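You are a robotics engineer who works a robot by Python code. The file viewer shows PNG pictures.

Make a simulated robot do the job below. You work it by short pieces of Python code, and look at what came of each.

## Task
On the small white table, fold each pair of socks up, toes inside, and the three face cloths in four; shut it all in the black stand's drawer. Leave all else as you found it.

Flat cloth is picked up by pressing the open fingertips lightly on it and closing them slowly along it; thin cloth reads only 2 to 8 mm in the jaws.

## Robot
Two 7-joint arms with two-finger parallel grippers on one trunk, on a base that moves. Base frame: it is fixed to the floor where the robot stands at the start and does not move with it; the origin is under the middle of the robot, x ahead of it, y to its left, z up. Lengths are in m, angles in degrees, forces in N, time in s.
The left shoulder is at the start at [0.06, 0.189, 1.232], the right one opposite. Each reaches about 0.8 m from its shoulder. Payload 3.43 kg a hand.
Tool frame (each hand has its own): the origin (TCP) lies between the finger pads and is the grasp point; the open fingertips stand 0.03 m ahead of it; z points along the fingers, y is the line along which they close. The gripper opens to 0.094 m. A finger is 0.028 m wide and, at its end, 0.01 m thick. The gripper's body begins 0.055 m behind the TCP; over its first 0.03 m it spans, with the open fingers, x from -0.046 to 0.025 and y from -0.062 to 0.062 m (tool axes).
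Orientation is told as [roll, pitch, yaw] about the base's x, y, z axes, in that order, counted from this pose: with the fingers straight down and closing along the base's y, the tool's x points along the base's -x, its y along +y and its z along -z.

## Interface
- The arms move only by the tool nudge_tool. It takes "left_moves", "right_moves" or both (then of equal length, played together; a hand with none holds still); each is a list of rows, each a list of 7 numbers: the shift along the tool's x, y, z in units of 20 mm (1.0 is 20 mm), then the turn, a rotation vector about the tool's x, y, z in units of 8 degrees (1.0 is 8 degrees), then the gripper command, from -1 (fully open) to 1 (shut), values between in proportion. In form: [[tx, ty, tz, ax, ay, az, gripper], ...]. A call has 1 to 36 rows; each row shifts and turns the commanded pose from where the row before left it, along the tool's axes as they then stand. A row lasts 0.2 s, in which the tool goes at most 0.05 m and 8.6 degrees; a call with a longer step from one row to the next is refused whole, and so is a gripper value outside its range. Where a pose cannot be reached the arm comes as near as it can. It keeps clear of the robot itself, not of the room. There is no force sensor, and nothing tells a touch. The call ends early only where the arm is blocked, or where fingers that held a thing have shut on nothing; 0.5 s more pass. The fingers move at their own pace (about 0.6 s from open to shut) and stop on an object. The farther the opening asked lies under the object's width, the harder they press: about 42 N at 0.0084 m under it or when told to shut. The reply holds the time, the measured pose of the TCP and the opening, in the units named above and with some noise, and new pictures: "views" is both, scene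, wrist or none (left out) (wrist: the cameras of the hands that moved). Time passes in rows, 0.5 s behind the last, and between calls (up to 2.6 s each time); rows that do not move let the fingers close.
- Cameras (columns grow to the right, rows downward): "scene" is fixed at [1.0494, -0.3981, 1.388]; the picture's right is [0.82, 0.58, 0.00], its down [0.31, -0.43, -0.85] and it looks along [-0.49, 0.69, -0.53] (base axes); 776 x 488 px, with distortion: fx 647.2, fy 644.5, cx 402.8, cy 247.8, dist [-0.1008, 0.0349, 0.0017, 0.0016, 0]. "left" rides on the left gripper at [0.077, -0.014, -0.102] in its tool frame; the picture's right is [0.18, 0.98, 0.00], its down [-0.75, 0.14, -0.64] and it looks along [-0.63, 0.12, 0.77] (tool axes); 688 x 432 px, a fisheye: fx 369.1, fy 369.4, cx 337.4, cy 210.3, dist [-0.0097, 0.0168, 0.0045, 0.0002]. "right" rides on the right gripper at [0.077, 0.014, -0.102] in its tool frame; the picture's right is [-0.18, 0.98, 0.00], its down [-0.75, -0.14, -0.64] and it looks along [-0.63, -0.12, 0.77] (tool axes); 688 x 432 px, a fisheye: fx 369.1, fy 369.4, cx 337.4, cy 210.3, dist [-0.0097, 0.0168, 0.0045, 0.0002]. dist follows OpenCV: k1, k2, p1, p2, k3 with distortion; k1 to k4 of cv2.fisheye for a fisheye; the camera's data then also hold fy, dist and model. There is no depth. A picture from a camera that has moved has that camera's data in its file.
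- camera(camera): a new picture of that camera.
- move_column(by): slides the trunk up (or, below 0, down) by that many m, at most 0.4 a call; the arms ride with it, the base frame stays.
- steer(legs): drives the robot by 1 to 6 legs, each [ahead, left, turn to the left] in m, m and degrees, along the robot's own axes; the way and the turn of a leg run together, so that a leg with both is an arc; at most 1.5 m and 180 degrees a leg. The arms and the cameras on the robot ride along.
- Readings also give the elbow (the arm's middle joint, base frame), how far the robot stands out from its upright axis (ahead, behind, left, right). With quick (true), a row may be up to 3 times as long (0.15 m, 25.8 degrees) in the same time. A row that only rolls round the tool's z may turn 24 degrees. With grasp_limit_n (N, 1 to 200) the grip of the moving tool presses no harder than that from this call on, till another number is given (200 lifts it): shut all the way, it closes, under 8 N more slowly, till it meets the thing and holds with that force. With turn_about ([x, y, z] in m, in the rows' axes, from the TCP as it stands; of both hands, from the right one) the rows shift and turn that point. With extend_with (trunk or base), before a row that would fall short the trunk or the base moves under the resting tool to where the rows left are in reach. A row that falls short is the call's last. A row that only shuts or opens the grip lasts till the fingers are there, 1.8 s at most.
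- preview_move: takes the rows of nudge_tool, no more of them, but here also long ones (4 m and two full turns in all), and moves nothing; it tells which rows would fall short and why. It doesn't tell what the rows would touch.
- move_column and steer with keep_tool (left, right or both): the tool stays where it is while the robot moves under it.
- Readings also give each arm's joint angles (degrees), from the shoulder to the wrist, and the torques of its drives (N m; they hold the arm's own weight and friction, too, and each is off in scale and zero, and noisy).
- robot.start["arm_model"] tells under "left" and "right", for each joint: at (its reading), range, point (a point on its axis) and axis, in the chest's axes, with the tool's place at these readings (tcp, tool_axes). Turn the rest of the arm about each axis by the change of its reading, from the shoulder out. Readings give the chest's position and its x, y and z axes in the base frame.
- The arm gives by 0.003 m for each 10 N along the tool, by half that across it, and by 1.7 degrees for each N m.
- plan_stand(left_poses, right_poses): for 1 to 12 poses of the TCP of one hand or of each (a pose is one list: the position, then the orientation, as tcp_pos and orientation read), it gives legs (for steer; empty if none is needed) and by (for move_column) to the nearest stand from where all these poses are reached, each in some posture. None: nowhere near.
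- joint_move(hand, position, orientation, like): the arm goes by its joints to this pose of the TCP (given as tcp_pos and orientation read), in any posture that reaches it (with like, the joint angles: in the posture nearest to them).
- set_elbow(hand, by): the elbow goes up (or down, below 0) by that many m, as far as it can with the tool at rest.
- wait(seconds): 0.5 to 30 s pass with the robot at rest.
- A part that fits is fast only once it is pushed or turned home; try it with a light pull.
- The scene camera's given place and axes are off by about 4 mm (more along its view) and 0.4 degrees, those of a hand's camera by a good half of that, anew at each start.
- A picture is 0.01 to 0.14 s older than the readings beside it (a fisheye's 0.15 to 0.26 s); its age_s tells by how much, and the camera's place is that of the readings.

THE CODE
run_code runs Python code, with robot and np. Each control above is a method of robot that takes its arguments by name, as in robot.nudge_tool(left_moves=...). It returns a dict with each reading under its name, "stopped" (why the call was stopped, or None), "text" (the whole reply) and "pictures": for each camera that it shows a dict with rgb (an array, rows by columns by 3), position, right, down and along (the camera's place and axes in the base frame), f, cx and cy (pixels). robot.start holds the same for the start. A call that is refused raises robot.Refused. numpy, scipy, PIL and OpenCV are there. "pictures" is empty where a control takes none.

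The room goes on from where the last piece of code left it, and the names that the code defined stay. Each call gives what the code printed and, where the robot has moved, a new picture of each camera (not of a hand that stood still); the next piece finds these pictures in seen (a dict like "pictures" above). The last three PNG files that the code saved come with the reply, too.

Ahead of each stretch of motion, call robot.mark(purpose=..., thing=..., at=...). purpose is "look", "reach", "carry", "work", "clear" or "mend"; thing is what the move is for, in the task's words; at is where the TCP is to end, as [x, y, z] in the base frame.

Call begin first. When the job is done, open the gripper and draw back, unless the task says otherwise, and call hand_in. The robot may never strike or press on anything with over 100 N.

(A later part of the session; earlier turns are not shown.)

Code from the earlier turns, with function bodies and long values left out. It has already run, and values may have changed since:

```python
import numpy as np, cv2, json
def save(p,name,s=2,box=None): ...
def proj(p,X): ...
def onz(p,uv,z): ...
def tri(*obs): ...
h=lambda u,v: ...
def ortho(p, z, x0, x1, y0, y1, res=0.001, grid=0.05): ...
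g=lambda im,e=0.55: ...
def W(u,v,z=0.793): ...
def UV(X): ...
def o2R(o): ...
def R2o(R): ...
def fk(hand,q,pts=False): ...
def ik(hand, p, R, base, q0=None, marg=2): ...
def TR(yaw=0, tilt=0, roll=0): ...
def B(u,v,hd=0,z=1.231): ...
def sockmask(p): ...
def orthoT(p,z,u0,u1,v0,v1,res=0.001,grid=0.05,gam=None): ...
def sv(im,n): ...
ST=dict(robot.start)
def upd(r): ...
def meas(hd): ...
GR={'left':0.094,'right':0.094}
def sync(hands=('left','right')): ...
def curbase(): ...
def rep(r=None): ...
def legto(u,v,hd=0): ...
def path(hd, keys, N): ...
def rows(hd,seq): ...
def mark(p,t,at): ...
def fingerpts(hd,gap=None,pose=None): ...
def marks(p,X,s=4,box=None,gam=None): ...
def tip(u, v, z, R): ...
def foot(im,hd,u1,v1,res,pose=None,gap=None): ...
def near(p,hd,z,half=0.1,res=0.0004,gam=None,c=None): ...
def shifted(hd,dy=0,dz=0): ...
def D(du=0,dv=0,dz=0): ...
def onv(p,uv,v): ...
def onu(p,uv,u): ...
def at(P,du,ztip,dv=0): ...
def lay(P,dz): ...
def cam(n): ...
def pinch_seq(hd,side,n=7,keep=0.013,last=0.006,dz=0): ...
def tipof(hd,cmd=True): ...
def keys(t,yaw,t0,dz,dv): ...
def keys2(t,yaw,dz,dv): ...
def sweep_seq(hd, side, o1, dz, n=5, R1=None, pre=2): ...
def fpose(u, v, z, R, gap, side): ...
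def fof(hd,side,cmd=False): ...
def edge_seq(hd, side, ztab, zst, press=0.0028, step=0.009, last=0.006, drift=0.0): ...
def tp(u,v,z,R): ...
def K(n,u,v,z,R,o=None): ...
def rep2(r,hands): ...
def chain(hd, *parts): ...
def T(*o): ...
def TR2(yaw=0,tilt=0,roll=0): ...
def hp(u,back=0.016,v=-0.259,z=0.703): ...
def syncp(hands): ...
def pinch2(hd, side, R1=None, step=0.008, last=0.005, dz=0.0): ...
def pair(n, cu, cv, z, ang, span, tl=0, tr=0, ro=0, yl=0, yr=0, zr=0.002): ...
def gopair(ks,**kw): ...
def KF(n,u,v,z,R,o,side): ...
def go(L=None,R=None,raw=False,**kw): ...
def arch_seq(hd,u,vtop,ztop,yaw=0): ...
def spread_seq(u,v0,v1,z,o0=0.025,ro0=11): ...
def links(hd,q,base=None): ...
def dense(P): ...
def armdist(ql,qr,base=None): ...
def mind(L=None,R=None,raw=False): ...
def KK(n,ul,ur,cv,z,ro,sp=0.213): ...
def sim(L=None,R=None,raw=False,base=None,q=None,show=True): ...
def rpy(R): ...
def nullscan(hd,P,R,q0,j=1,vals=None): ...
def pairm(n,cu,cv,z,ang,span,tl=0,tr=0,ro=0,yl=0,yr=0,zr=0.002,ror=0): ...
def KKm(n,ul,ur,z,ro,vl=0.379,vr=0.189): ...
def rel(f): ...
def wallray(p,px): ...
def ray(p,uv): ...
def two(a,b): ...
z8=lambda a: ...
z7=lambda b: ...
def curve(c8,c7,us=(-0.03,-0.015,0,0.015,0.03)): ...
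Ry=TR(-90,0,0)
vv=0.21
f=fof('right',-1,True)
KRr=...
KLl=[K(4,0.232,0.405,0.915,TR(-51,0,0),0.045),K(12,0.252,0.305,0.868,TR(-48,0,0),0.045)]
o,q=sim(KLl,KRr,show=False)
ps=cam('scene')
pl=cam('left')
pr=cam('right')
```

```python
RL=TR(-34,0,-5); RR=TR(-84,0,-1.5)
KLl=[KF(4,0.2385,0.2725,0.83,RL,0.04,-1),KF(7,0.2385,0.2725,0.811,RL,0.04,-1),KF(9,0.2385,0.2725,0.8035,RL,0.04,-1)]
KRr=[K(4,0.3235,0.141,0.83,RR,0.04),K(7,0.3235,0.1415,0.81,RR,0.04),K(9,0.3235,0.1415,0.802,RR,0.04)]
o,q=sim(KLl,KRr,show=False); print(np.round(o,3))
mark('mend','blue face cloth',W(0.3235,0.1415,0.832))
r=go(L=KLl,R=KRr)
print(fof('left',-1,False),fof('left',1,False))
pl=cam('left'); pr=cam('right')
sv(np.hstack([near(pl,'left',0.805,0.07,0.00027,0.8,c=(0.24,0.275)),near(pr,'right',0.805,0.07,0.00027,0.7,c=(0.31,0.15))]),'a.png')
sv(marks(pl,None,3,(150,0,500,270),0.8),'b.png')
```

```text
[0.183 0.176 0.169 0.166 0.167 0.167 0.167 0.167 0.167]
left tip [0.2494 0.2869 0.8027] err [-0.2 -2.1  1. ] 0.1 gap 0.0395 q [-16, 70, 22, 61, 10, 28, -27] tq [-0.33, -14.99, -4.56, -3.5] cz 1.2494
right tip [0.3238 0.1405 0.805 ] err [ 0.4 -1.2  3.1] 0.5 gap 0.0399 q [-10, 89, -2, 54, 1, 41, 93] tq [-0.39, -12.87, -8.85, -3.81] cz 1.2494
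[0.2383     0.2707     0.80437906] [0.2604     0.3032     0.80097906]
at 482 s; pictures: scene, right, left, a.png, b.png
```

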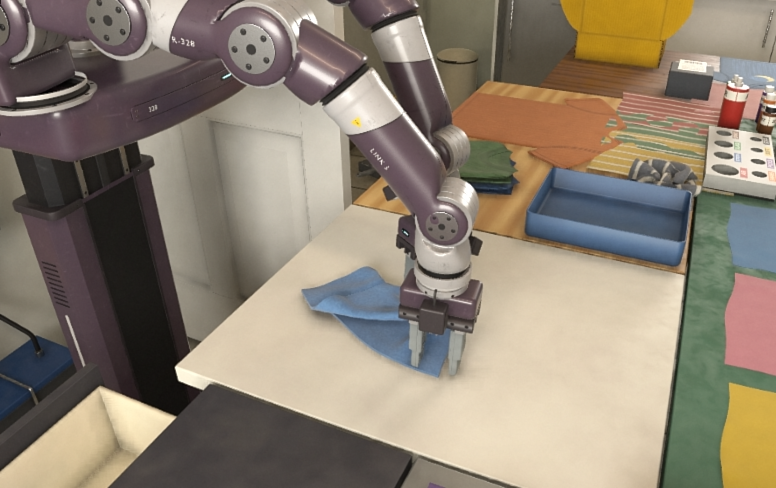

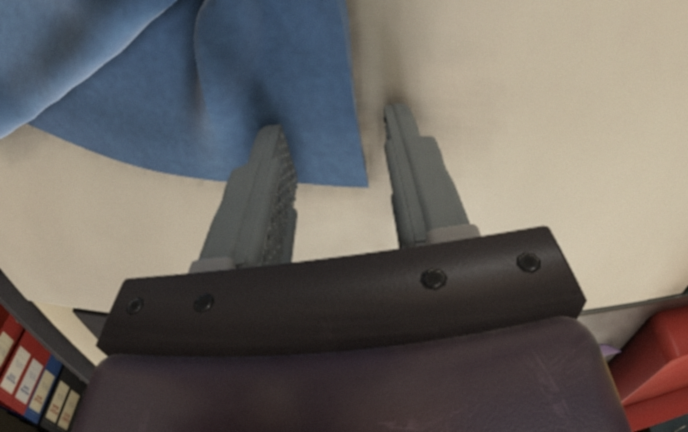

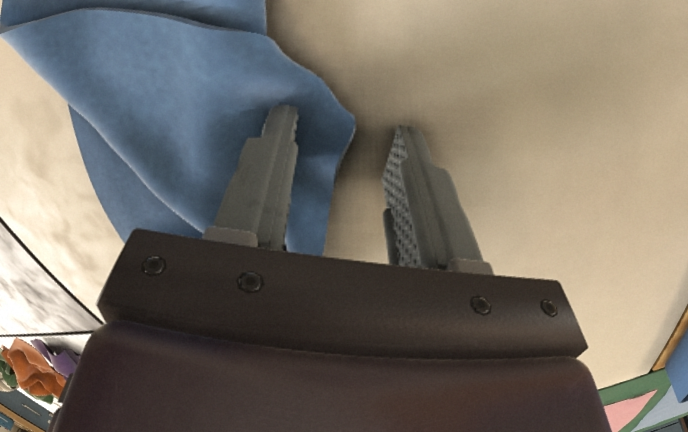

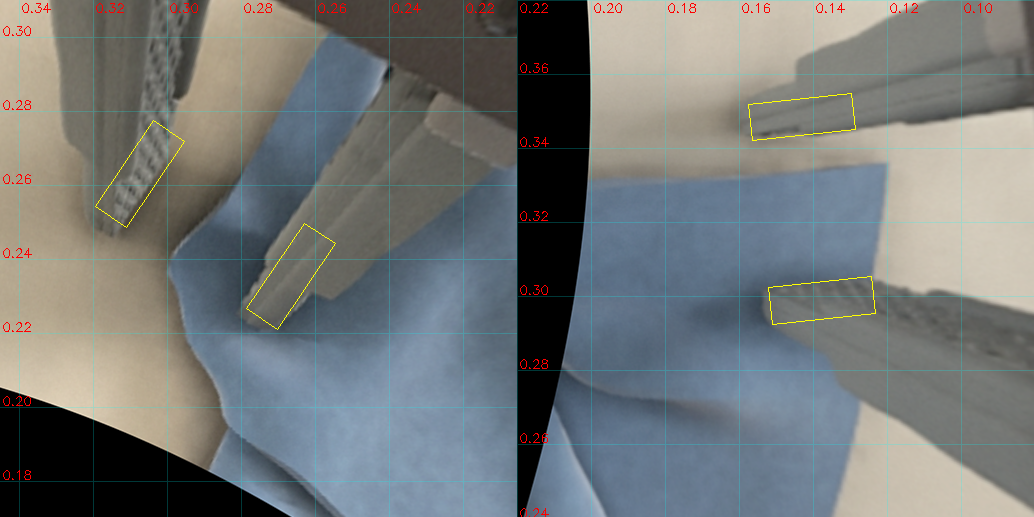

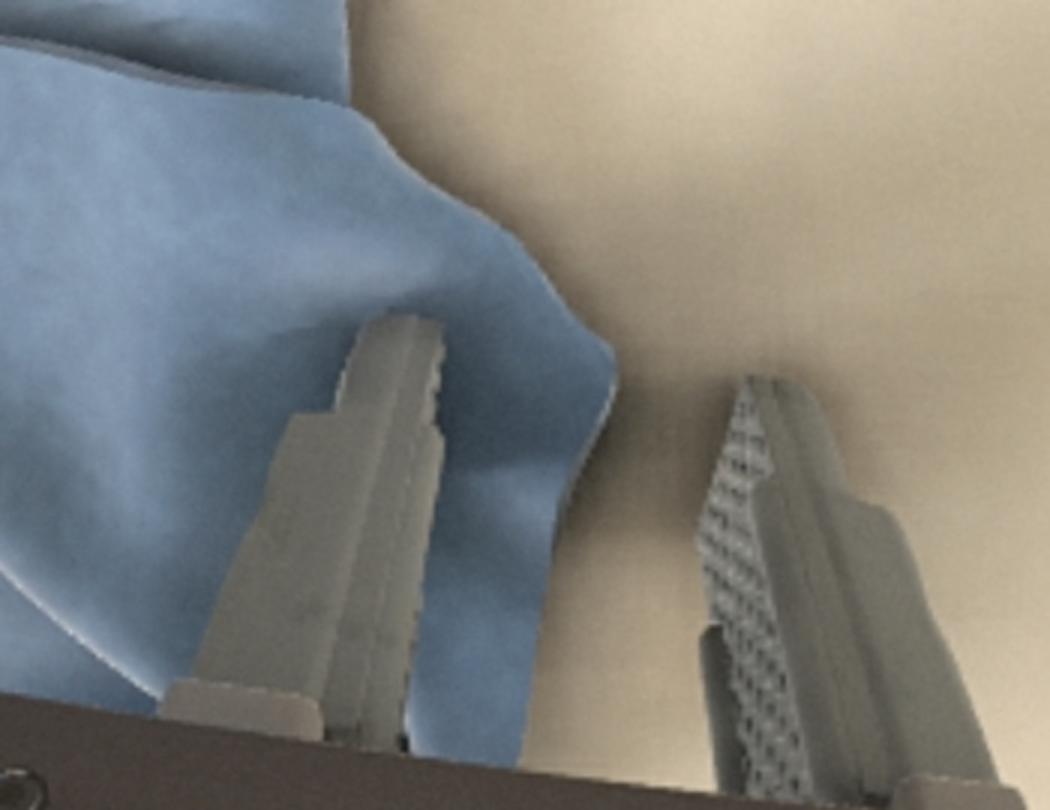

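```python
SL=[]
for o_,ro,og in((0.04,-5.3,0.04),(0.033,-6.2,0.04),(0.026,-7.3,0.033),(0.019,-8,0.026),(0.013,-7,0.019),(0.005,-4,0),(0.005,-2.5,0),(0.005,-2.5,0)):
    R=TR(-34,0,ro); SL.append((fpose(0.239,0.2733,0.8028,R,o_,-1),R,og))
SR=pinch2('right',0.0,TR(-84,0,-0.5),dz=0.0005)
mark('mend','blue face cloth',W(0.3235,0.1415,0.832))
r=go(L=SL,R=SR,raw=True)
pl=cam('left'); pr=cam('right')
sv(np.hstack([marks(pl,None,2,(150,0,480,270),0.8),marks(pr,None,2,(150,0,480,270),0.7)]),'b.png')
```

```text
left tip [0.2395 0.2735 0.8038] err [-0.7 -1.9  1.1] 0.4 gap 0.0032 q [-19, 68, 23, 63, 6, 26, -20] tq [-0.33, -13.95, -4.45, -3.41] cz 1.2492
right tip [0.324  0.1405 0.806 ] err [ 0.5 -1.1  3.5] 0.3 gap 0.0042 q [-10, 88, -2, 55, 0, 39, 93] tq [0.21, -12.28, -7.89, -3.66] cz 1.2492
at 484 s; pictures: scene, right, left, b.png
```

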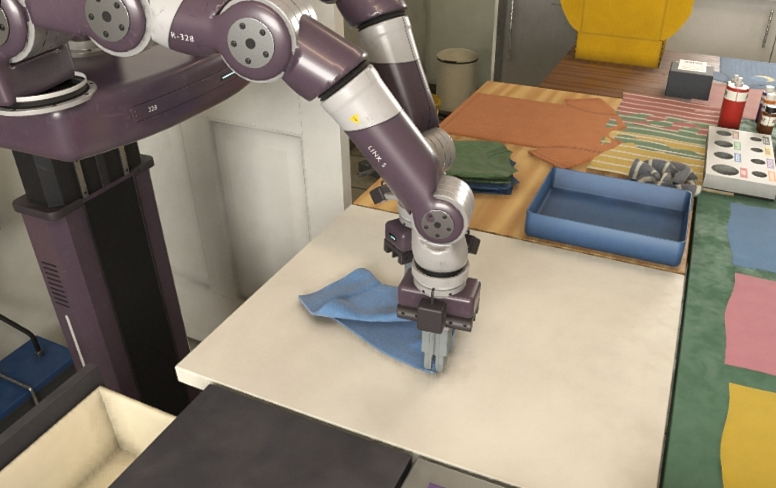

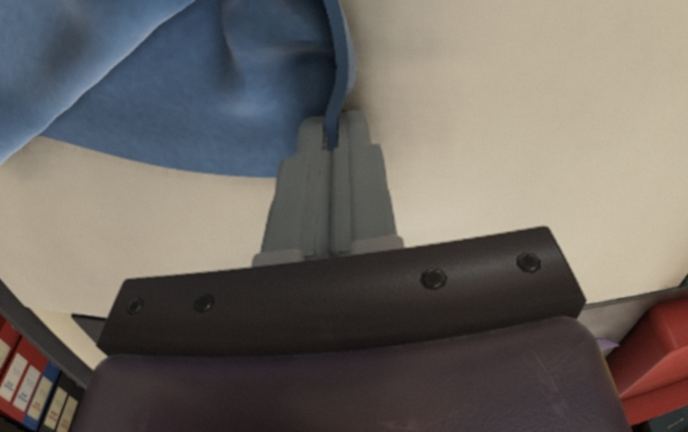

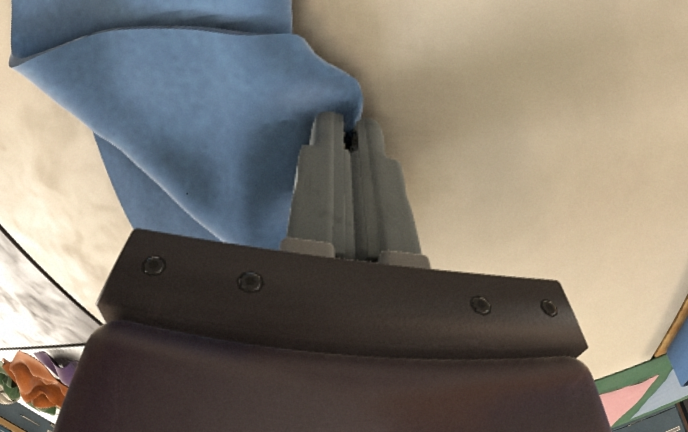

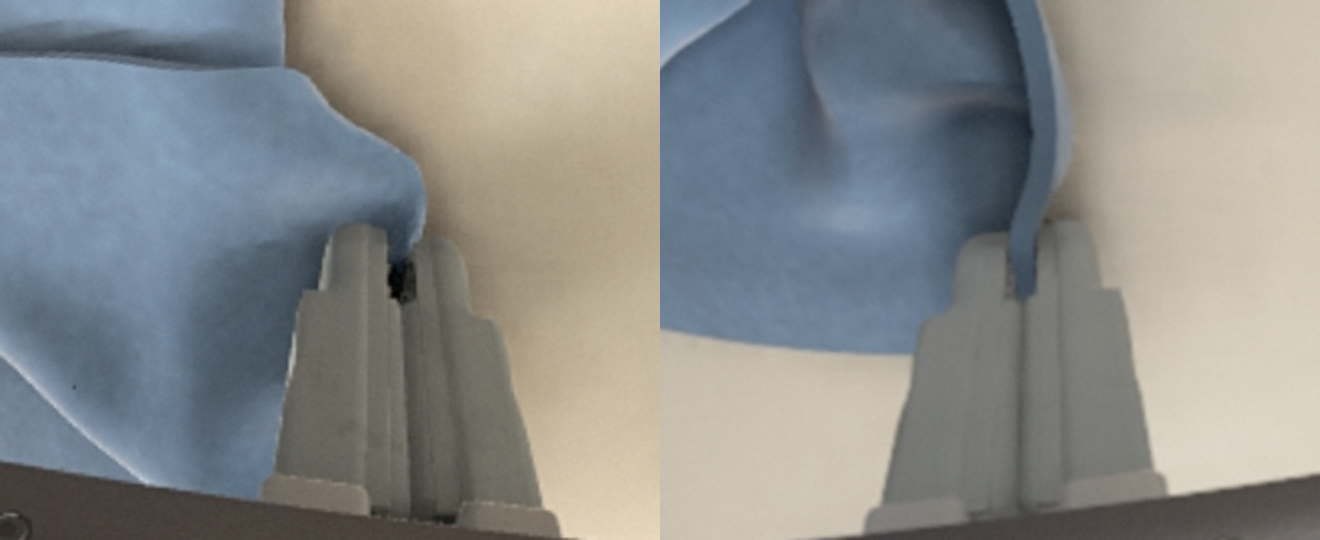

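```python
ps=cam('scene'); pl=cam('left'); pr=cam('right')
sv(marks(ps,None,2,None,None),'a.png')
sv(np.vstack([g(pl['rgb'],0.7),g(pr['rgb'],0.7)]),'b.png')
print(tipof('left'),tipof('right'),GR)
print({k:v for k,v in ST.items() if 'joint' in k or 'open' in k})
```

```text
[0.2404 0.2754 0.8027] [0.3235 0.1415 0.8025] {'left': 0, 'right': 0.0}
{'left_joint angles': [-19.1, 68.4, 23.0, 63.4, 5.7, 26.1, -20.0], 'left_joint torques': [-0.33, -13.95, -4.45, -3.41, 0.01, -0.25, -0.18], 'right_joint angles': [-9.8, 87.7, -1.6, 55.4, 0.4, 39.0, 93.4], 'right_joint torques': [0.21, -12.28, -7.89, -3.66, -0.19, -0.7, -0.12], "left joints allow a turn about the tool's z of": [150.0, -190.0], "right joints allow a turn about the tool's z of": [80.0, -260.0]}
at 484 s; pictures: a.png, b.png
```

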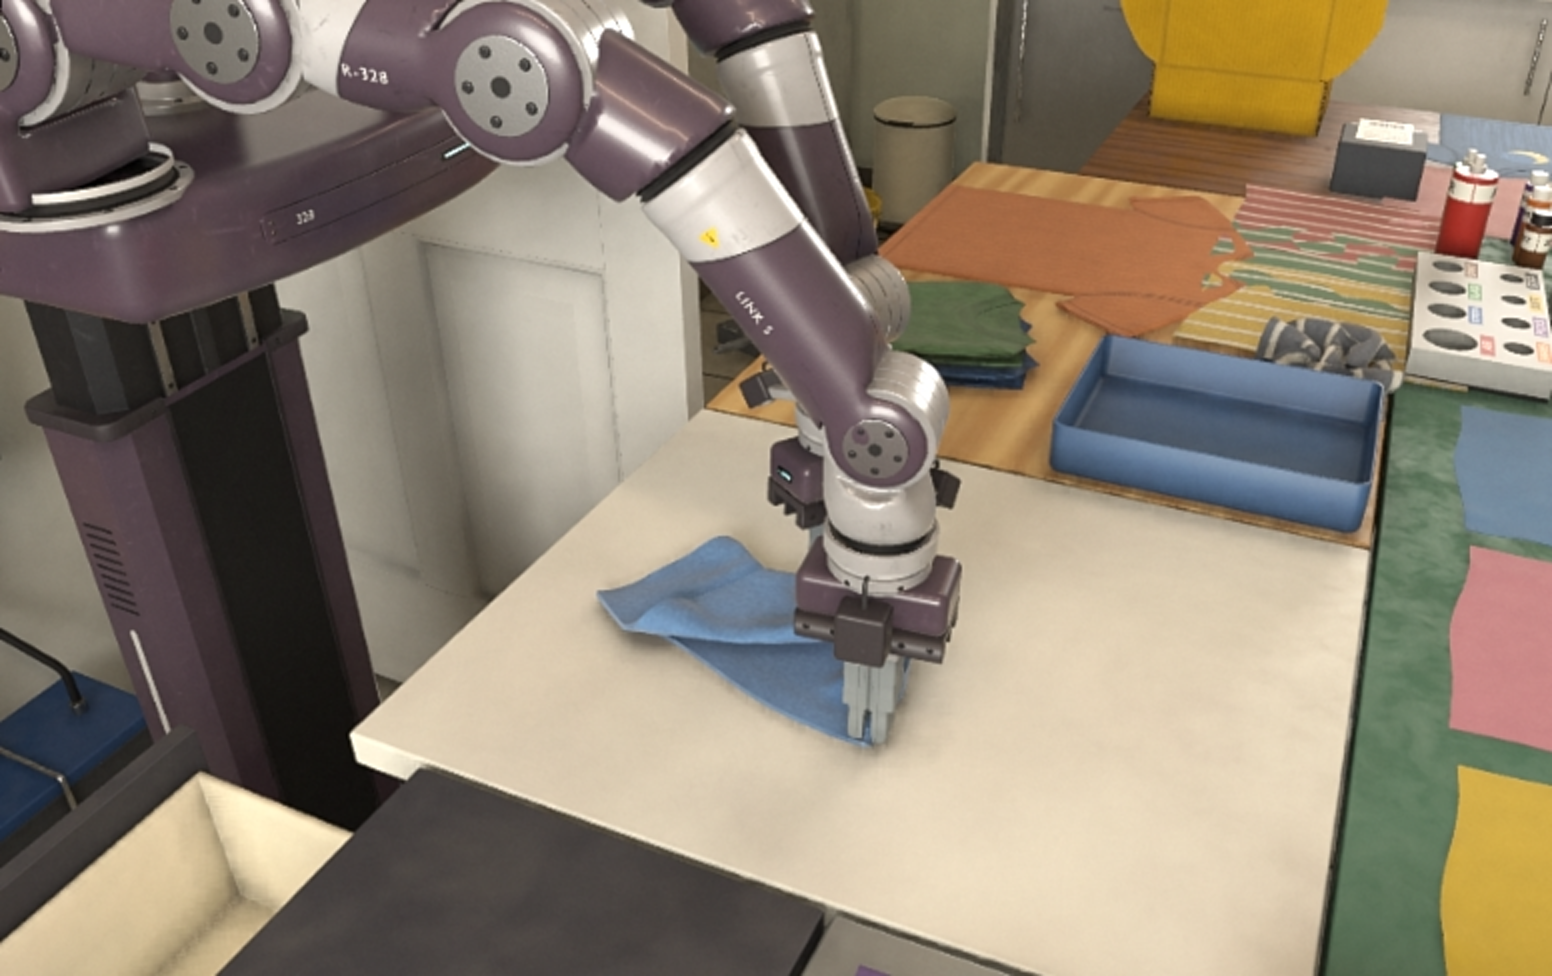

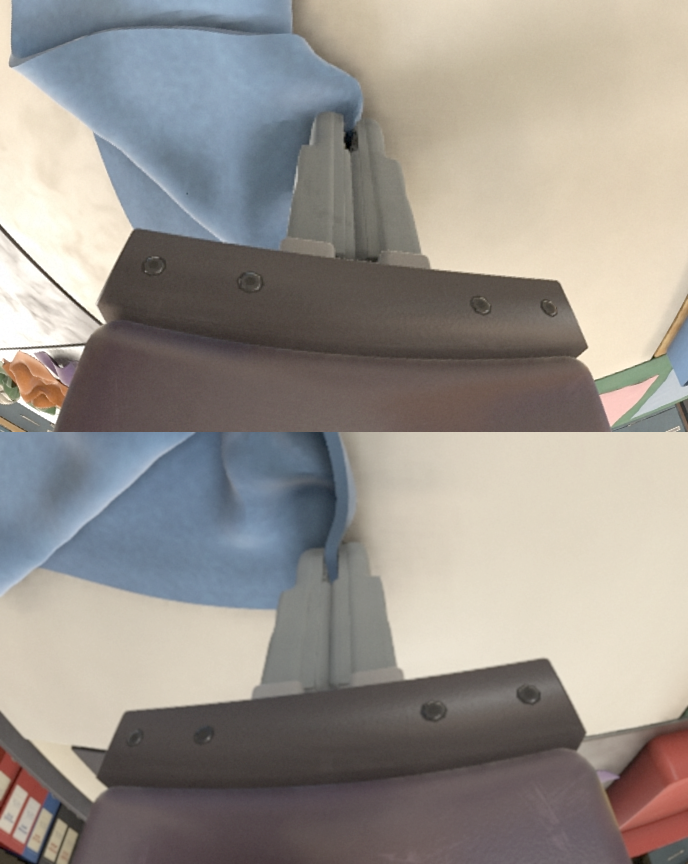

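```python
L=[K(3,0.243,0.279,0.832,TR(-42,0,-2),0),K(8,0.243,0.325,0.945,TR(-72,0,0),0),K(14,0.225,0.365,1.066,TR(-90,0,0),0)]
R=[K(3,0.318,0.1415,0.834,TR(-84,0,0),0),K(8,0.27,0.155,0.947,TR(-87,0,0),0),K(14,0.225,0.17,1.068,TR(-90,0,0),0)]
sim(L,R); SQ=go(L,R,dry=True)
for a,b in zip(SQ['left'],SQ['right']): print(round(np.linalg.norm(a[0]-b[0]),3),end=' ')
```

```text
1 (0.158, array([0.242, 0.277, 0.839]), array([0.323, 0.141, 0.84 ])) [-19  68  23  64   5  26 -22] [-10  87  -1  56   0  39  94]
3 (0.157, array([0.244, 0.28 , 0.862]), array([0.318, 0.141, 0.864])) [-18  64  23  66   4  27 -27] [-10  81   0  62   0  37  94]
5 (0.16, array([0.244, 0.293, 0.901]), array([0.303, 0.145, 0.904])) [-17  56  24  72   2  28 -38] [-11  72   2  72   0  35  96]
7 (0.167, array([0.244, 0.315, 0.952]), array([0.28 , 0.152, 0.954])) [-15  47  25  79   0  30 -52] [-12  61   3  83   0  33  98]
9 (0.176, array([0.242, 0.333, 1.201]), array([0.261, 0.158, 1.204])) [-13  40  24  84   0  33 -63] [-14  52   3  90   0  34 101]
11 (0.183, array([0.237, 0.346, 1.242]), array([0.246, 0.163, 1.245])) [-11  34  23  87   0  36 -72] [-15  45   3  95   0  36 103]
13 (0.192, array([0.229, 0.359, 1.282]), array([0.231, 0.168, 1.284])) [-10  28  22  91   0  40 -78] [-16  39   2  99   0  40 105]
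14 (0.195, array([0.225, 0.365, 1.301]), array([0.225, 0.17 , 1.304])) [ -9  25  21  92   0  42 -81] [-16  36   1 101   0  42 106]
left_moves 14 max step 0.0279 7.1
right_moves 14 max step 0.028 0.8
every row is in reach
0.158 0.157 0.157 0.158 0.16 0.163 0.168 0.172 0.176 0.18 0.184 0.188 0.192 0.195
at 484 s; pictures: scene
```

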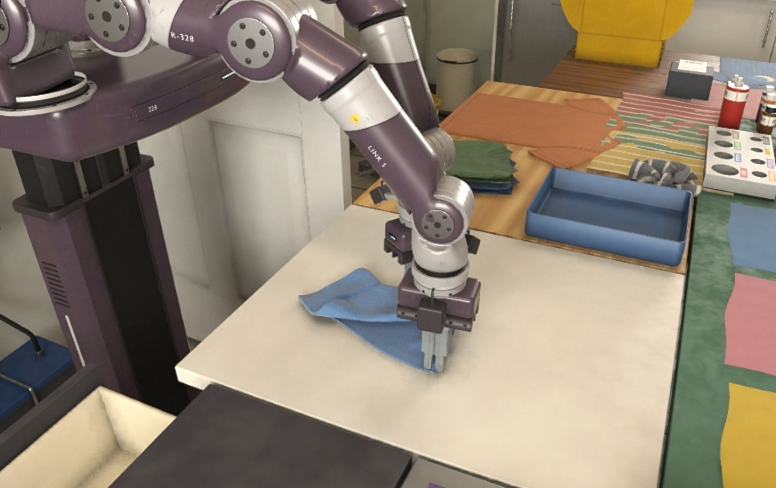

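```python
L=[K(3,0.243,0.282,0.832,TR(-42,0,-2),0),K(8,0.243,0.33,0.945,TR(-72,0,0),0),K(14,0.225,0.365,1.066,TR(-90,0,0),0)]
mark('mend','blue face cloth',L[-1][1])
r=go(L,R)
ps=cam('scene'); pl=cam('left'); pr=cam('right')
sv(marks(ps,None,2,None,None),'a.png')
sv(np.vstack([g(pl['rgb'],0.7),g(pr['rgb'],0.7)]),'b.png')
```

```text
left tip [0.2242 0.3601 1.0667] err [-0.9 -4.6  0.8] 0.6 gap 0.0029 q [-10, 24, 22, 92, 1, 42, -80] tq [2.55, -11.51, -4.89, -4.68] cz 1.2491
right tip [0.224  0.1718 1.0686] err [-1.   1.4  0.8] 0.8 gap 0.004 q [-16, 34, 4, 100, 1, 41, 105] tq [3.75, -11.13, -8.5, -3.64] cz 1.2491
at 487 s; pictures: scene, right, left, a.png, b.png
```

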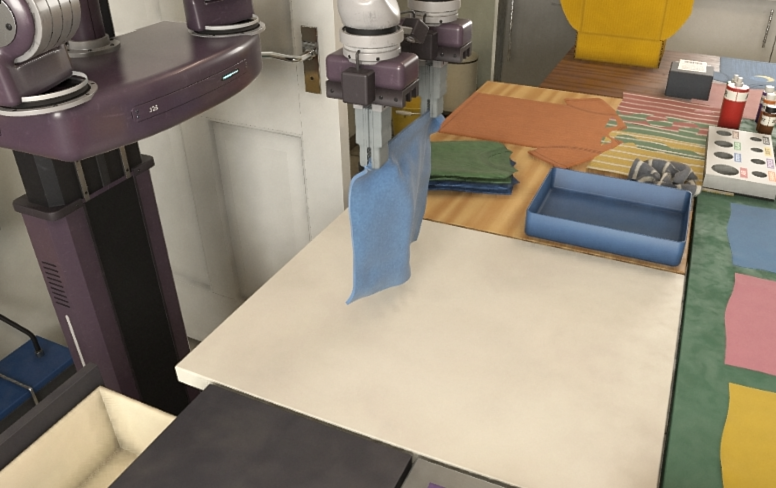

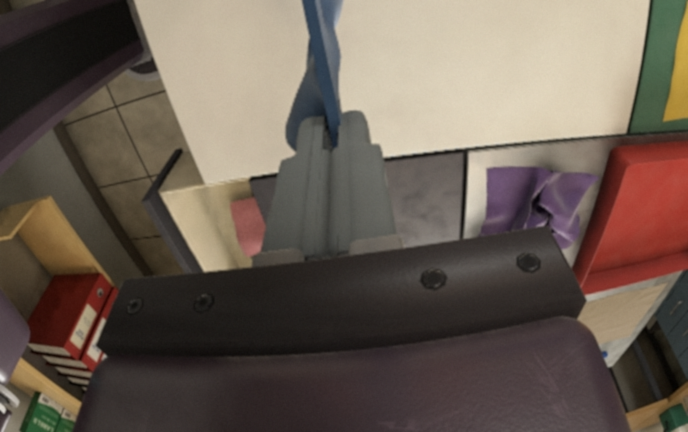

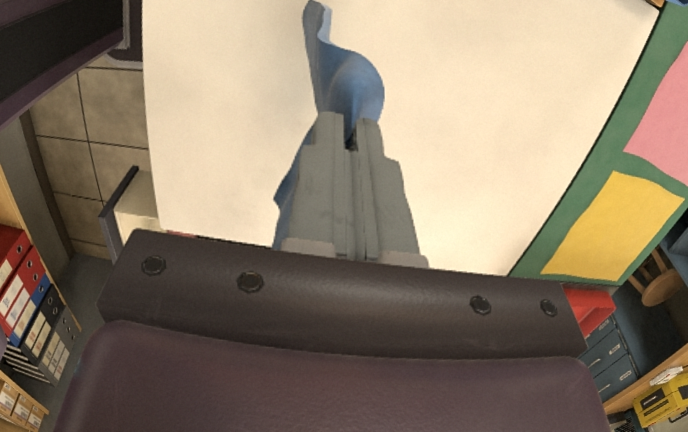

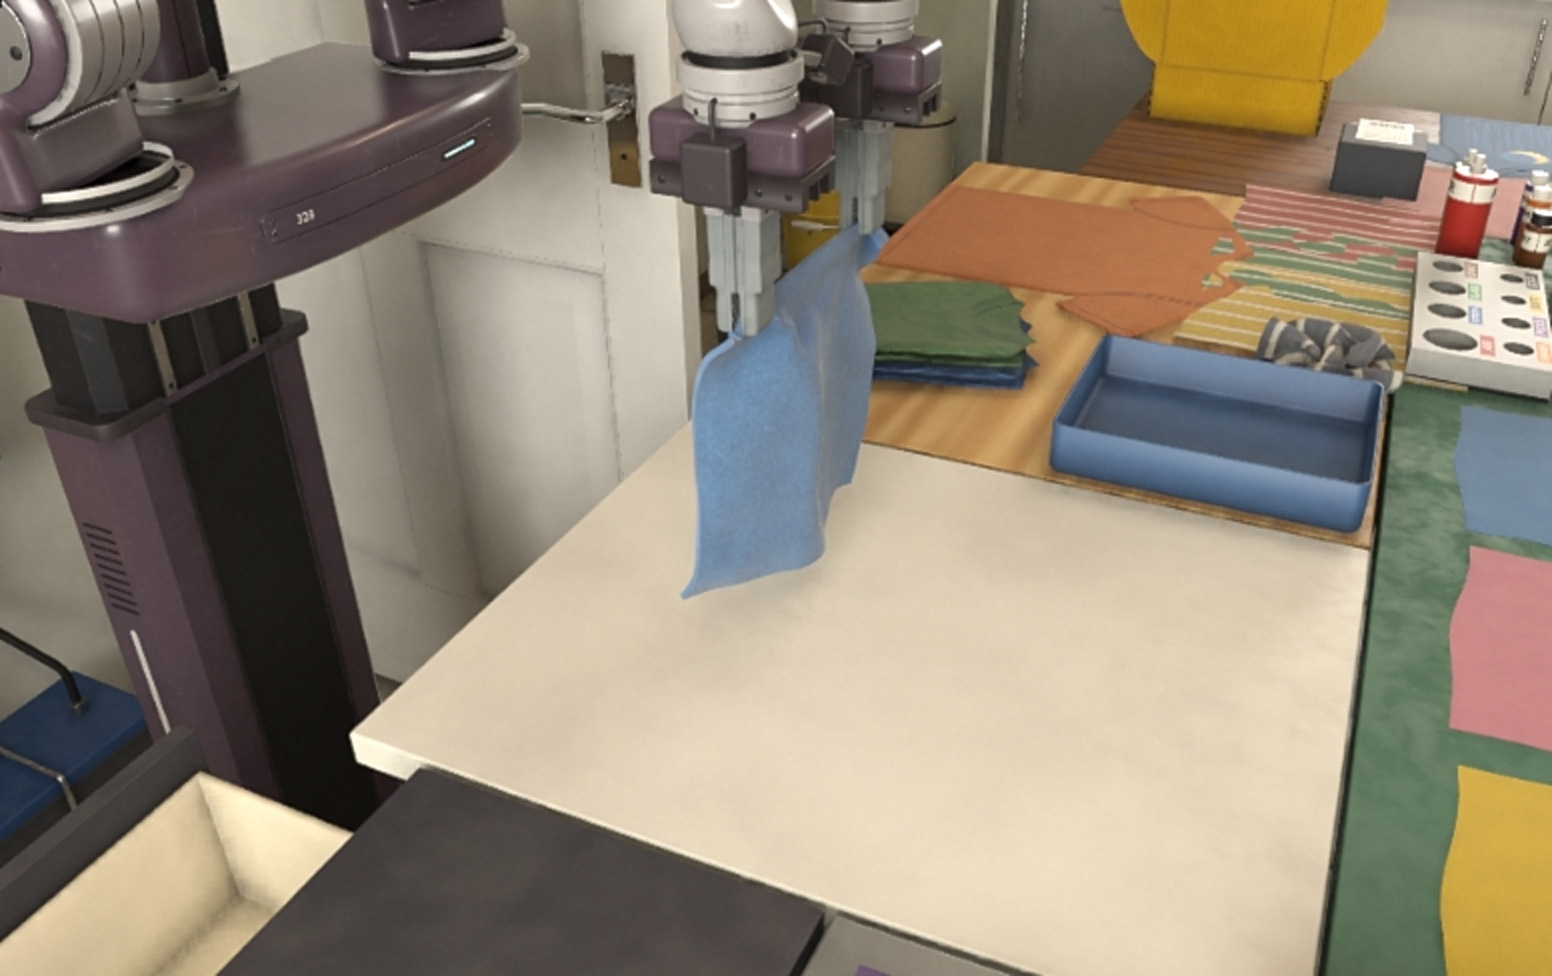

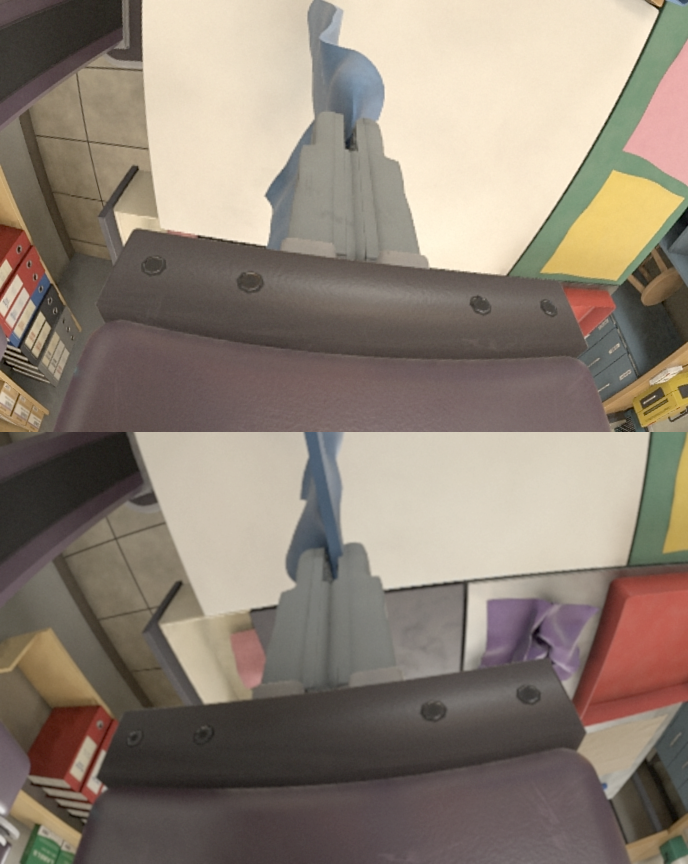

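```python
ps=cam('scene')
sv(marks(ps,None,5,(320,90,470,320),0.8),'a.png')
pl=cam('left'); sv(marks(pl,None,4,(240,0,440,260),0.7),'b.png')
print(UV(meas('left')[0]),UV(meas('right')[0]))
```

```text
[0.2241 0.3604 1.0968] [0.224  0.1714 1.0988]
at 490 s; pictures: a.png, b.png
```

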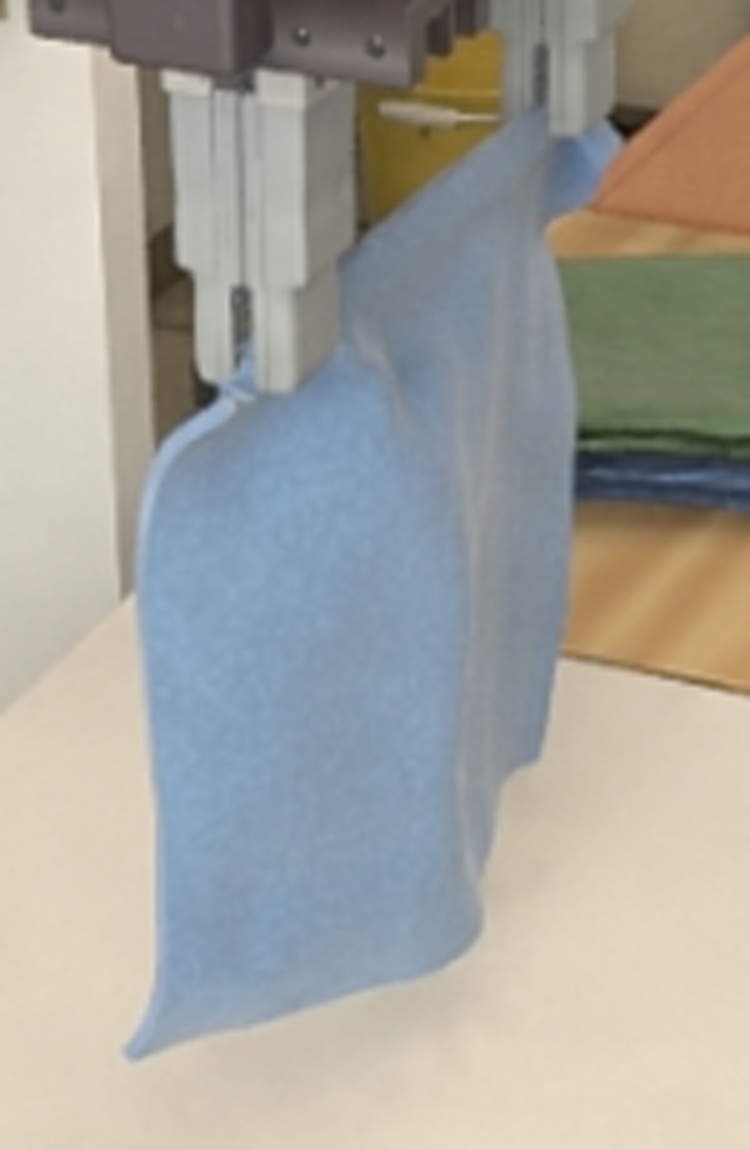

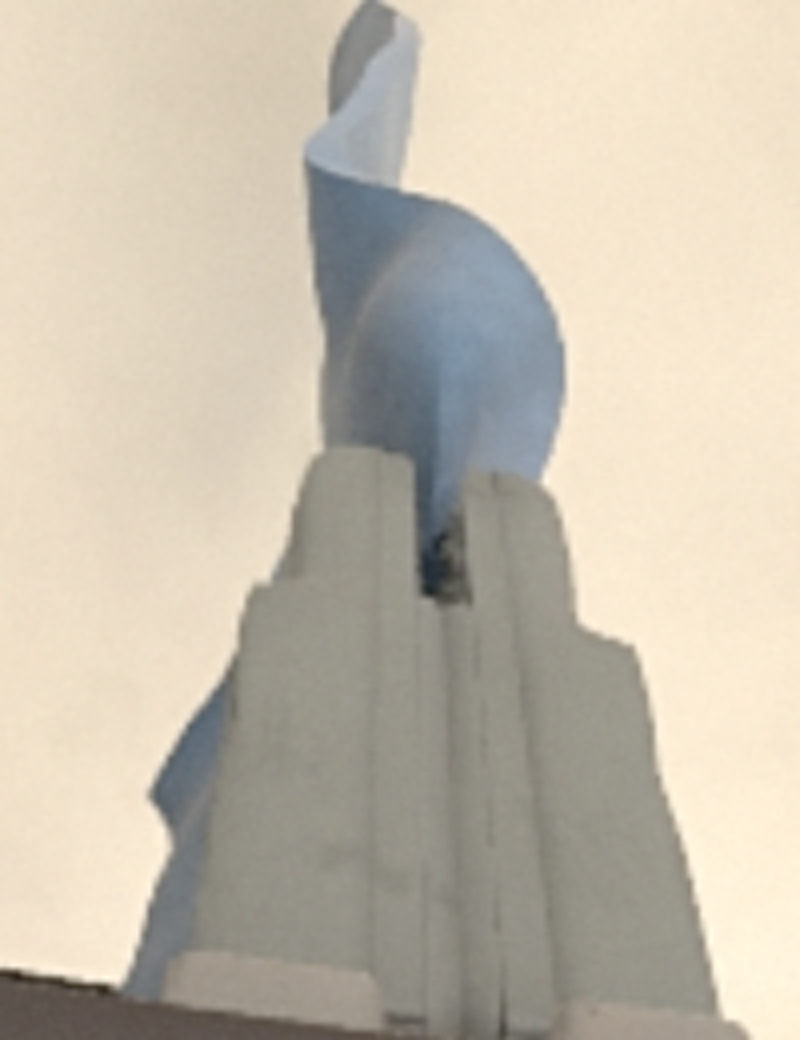

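```python
def zp(x,y,s,b): return np.array([[b[0]+x/s-0.5+0.5/s,b[1]+y/s-0.5+0.5/s]])
b=(320,90)
for nm,xy in (('RB',(130,1055)),('mid',(480,940)),('LB',(540,760)),('Ltop',(615,135)),('Rtop',(235,385)),('Rsh',(145,480))):
    q=zp(*xy,5,b); print(nm,'u.224',onu(ps,q,0.224),'v.152',onv(ps,q,0.152),'v.40',onv(ps,q,0.40))
print(T((ps,zp(540,760,5,b)[0]),(pl,zp(375,0,4,(240,0))[0])))
print(T((ps,zp(615,135,5,b)[0]),(pl,zp(565,370,4,(240,0))[0])))
print(T((ps,zp(130,1055,5,b)[0]),(pl,zp(150,795,4,(240,0))[0])))
```

```text
RB u.224 [[0.224  0.0819 0.9181]] v.152 [[0.1838 0.152  0.8585]] v.40 [[0.0416 0.4    0.6481]]
mid u.224 [[0.224  0.3065 0.8108]] v.152 [[0.287  0.152  0.9254]] v.40 [[0.1859 0.4    0.7414]]
LB u.224 [[0.224  0.3554 0.8501]] v.152 [[0.3021 0.152  0.9824]] v.40 [[0.2069 0.4    0.8211]]
Ltop u.224 [[0.224  0.4064 1.0438]] v.152 [[0.316  0.152  1.1435]] v.40 [[0.2263 0.4    1.0463]]
Rtop u.224 [[0.224  0.1495 1.0686]] v.152 [[0.2227 0.152  1.0673]] v.40 [[0.096  0.4    0.9398]]
Rsh u.224 [[0.224  0.1035 1.0645]] v.152 [[0.1973 0.152  1.0372]] v.40 [[0.0604 0.4    0.8978]]
(array([0.2143, 0.3872, 0.8299]), [0.0023, 0.0023])
(array([0.2362, 0.3828, 1.0538]), [0.0034, 0.0034])
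(array([0.187 , 0.1547, 0.8561]), [0.0044, 0.0044])
at 490 s; pictures: none, as the robot has not moved
```

```python
def KB(n,ul,ur,z,ro=0,vl=0.361,vr=0.174,dl=0.0):
    return K(n,ul,vl,z+dl,TR(-90,0,ro),0),K(n,ur,vr,z+0.002,TR(-90,0,ro),0)
ks=[KB(5,0.14,0.14,1.062,dl=0.004),KB(8,0.127,0.127,1.044,dl=0.006),KB(11,0.138,0.138,1.016,dl=0.006),KB(15,0.203,0.20,0.970,dl=0.004),KB(19,0.286,0.28,0.917,dl=0.002),KB(23,0.336,0.328,0.878)]
sim([k[0] for k in ks],[k[1] for k in ks]); _=gopair(ks,dry=True)
print(UV(W(0,0)+TR(-90,0,18)[:,2]))
```

```text
1 (0.193, array([0.202, 0.364, 1.301]), array([0.201, 0.171, 1.303])) [-10  20  24  97   0  39 -80] [-17  32   5 105   0  39 107]
3 (0.188, array([0.163, 0.362, 1.301]), array([0.163, 0.174, 1.302])) [-11  14  26 105   0  35 -79] [-19  26   7 113   0  34 109]
5 (0.187, array([0.14 , 0.361, 1.296]), array([0.14 , 0.174, 1.299])) [-12  10  28 109   0  33 -78] [-21  23   8 117   0  31 110]
7 (0.187, array([0.129, 0.361, 1.088]), array([0.129, 0.174, 1.084])) [-12  10  29 111   0  30 -77] [-21  23  10 119   0  28 111]
9 (0.187, array([0.129, 0.361, 1.072]), array([0.129, 0.174, 1.068])) [-12  11  30 111   0  27 -77] [-21  25  11 119   0  25 111]
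11 (0.187, array([0.138, 0.361, 1.252]), array([0.138, 0.174, 1.253])) [-12  15  31 108   0  25 -78] [-21  28  12 117   0  23 111]
13 (0.187, array([0.164, 0.361, 1.23 ]), array([0.163, 0.174, 1.231])) [-11  22  31 102   0  25 -79] [-19  34  12 111   0  23 109]
15 (0.187, array([0.203, 0.361, 1.209]), array([0.2  , 0.174, 1.207])) [-10  31  29  93   0  27 -80] [-18  42  10 102   0  26 108]
17 (0.187, array([0.246, 0.361, 1.181]), array([0.241, 0.174, 1.18 ])) [ -9  42  26  82   0  30 -81] [-16  52   8  91   0  29 106]
19 (0.187, array([0.286, 0.361, 1.154]), array([0.28 , 0.174, 1.154])) [ -8  53  22  71   0  35 -82] [-15  61   5  80   0  34 105]
21 (0.187, array([0.315, 0.361, 1.132]), array([0.307, 0.174, 1.133])) [ -8  62  18  61   0  39 -82] [-14  69   2  70   0  38 104]
23 (0.187, array([0.336, 0.361, 1.113]), array([0.328, 0.174, 1.115])) [ -8  70  14  53   0  43 -82] [-14  76   0  61   0  42 103]
left_moves 23 max step 0.0267 0.0
right_moves 23 max step 0.0258 0.0
every row is in reach
[ 0.309  -0.     -0.1581]
at 491 s; pictures: scene
```

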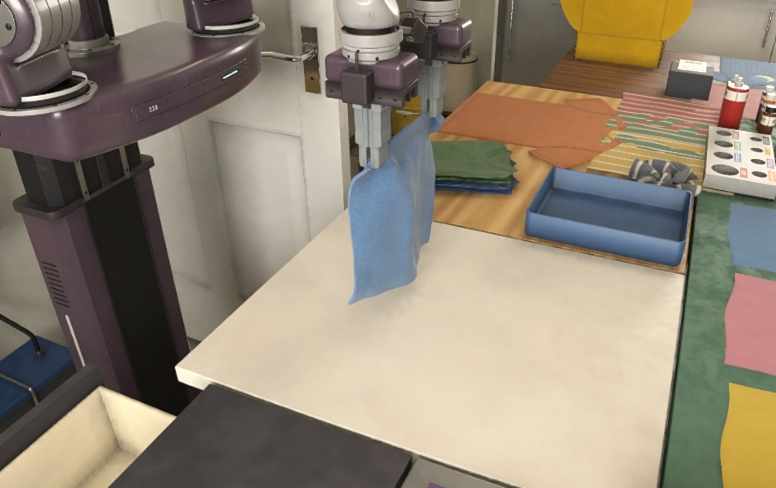

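```python
ks=[KB(6,0.168,0.172,1.05,dl=0.006),KB(9,0.174,0.178,1.017,dl=0.007),KB(13,0.24,0.24,0.970,dl=0.004),KB(17,0.322,0.317,0.917,2,dl=0.002),KB(21,0.374,0.366,0.878,5)]
o,q=sim([k[0] for k in ks],[k[1] for k in ks],show=False); print(min(o),q)
mark('work','blue face cloth',ks[-1][1][1])
r=gopair(ks)
ps=cam('scene'); pl=cam('left'); pr=cam('right')
sv(orthoT(ps,0.804,0.05,0.45,0.08,0.5,0.0005,0.05,0.8),'a.png')
sv(marks(ps,None,4,(300,200,540,380),0.8),'b.png')
```

```text
0.187 {'left': array([ -7.2,  75.6,  10.2,  46.2,  -0.8,  43.2, -81.9]), 'right': array([-13.1,  81.2,  -2.6,  54.1,  -1.7,  42.6, 104. ])}
left tip [0.3743 0.3589 0.8786] err [ 0.6 -2.1  0.6] 0.7 gap 0.0029 q [-8, 74, 11, 46, -1, 44, -82] tq [0.24, -18.92, -5.71, -5.73] cz 1.249
right tip [0.3662 0.1743 0.8794] err [ 0.3  0.1 -0.5] 0.4 gap 0.004 q [-13, 79, 0, 55, -1, 42, 104] tq [0.29, -16.74, -10.73, -5.03] cz 1.249
at 496 s; pictures: scene, right, left, a.png, b.png
```

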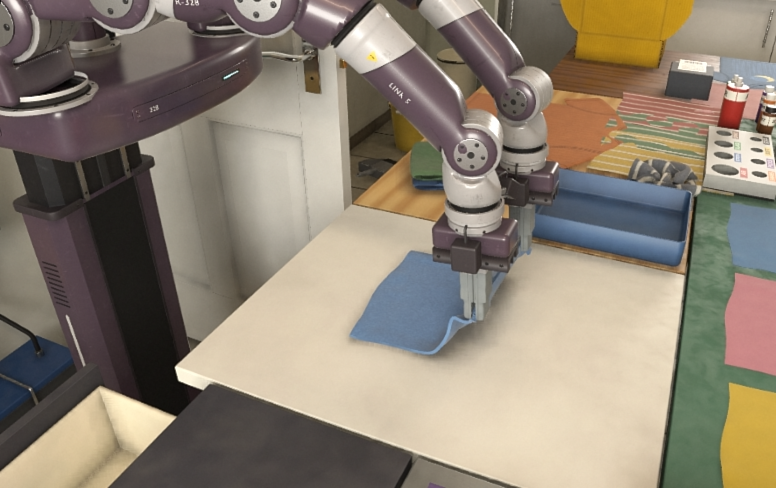

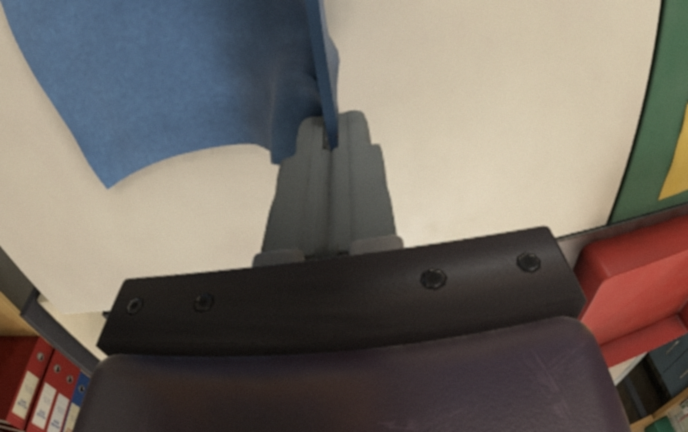

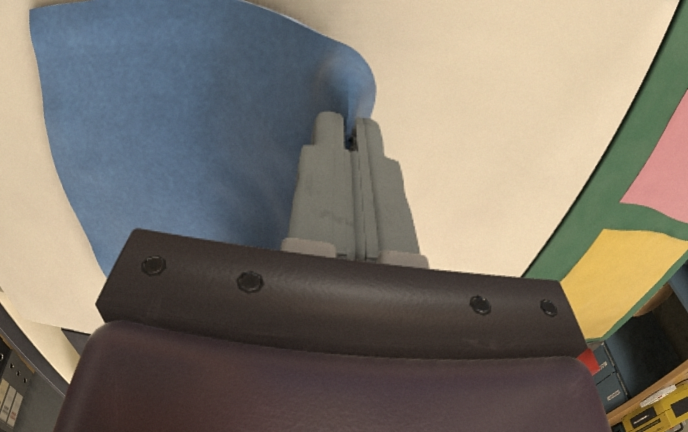

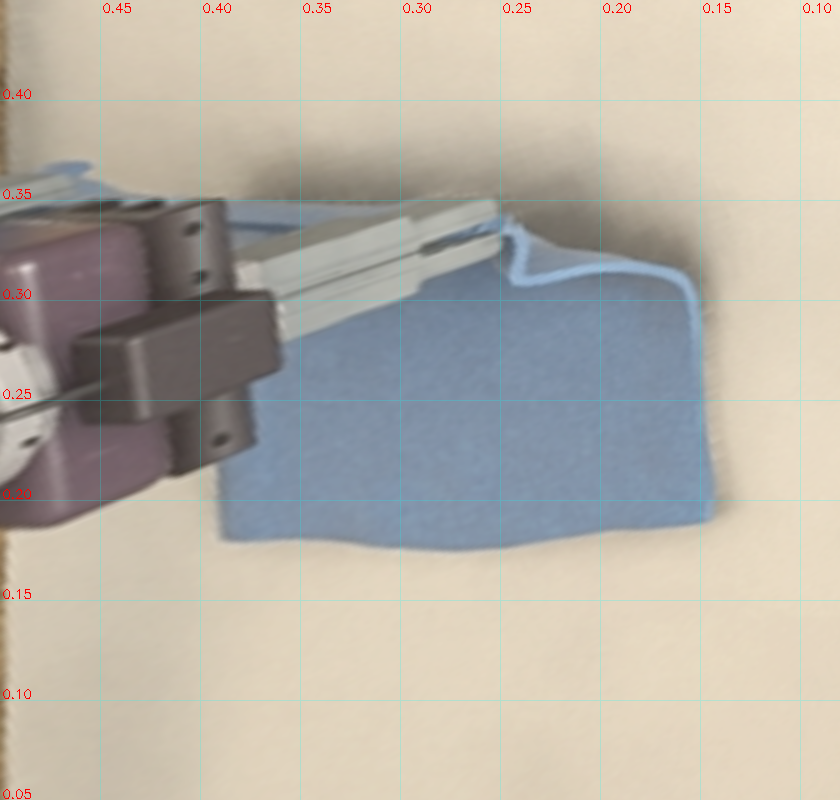

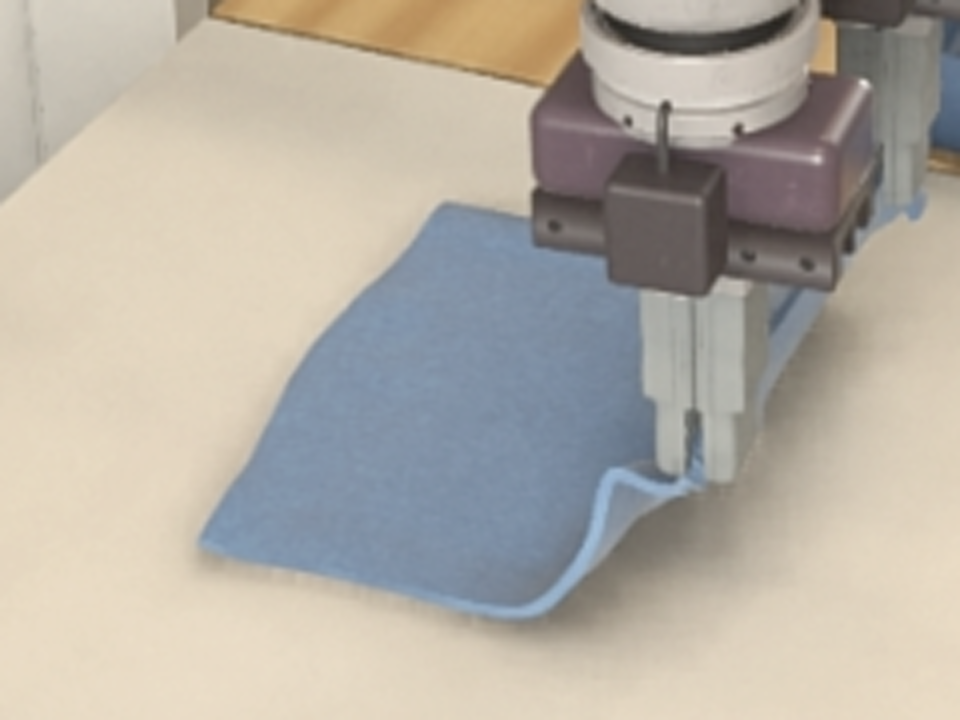

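```python
print(T((ps,zp(613,470,4,(300,200))[0]),(pr,np.array([273,163.]))))
print(UV(onz(pr,np.array([[108,187.],[20,50]]),0.804)),UV(onz(pl,np.array([[30,10.],[48,140],[100,268]]),0.802)))
sv(np.hstack([marks(pr,None,4,(200,0,420,220),0.6),marks(pl,None,4,(230,0,450,220),0.6)]),'a.png')
sv(marks(ps,None,10,(420,280,500,360),0.8),'b.png')
sv(marks(ps,None,10,(490,220,550,290),0.8),'c.png')
```

```text
(array([0.3345, 0.1664, 0.8664]), [0.0003, 0.0003])
[[0.1919 0.1454 0.804 ]
 [0.1772 0.2645 0.804 ]] [[0.1815 0.3996 0.802 ]
 [0.1755 0.3045 0.802 ]
 [0.1853 0.1646 0.802 ]]
at 496 s; pictures: a.png, b.png, c.png
```

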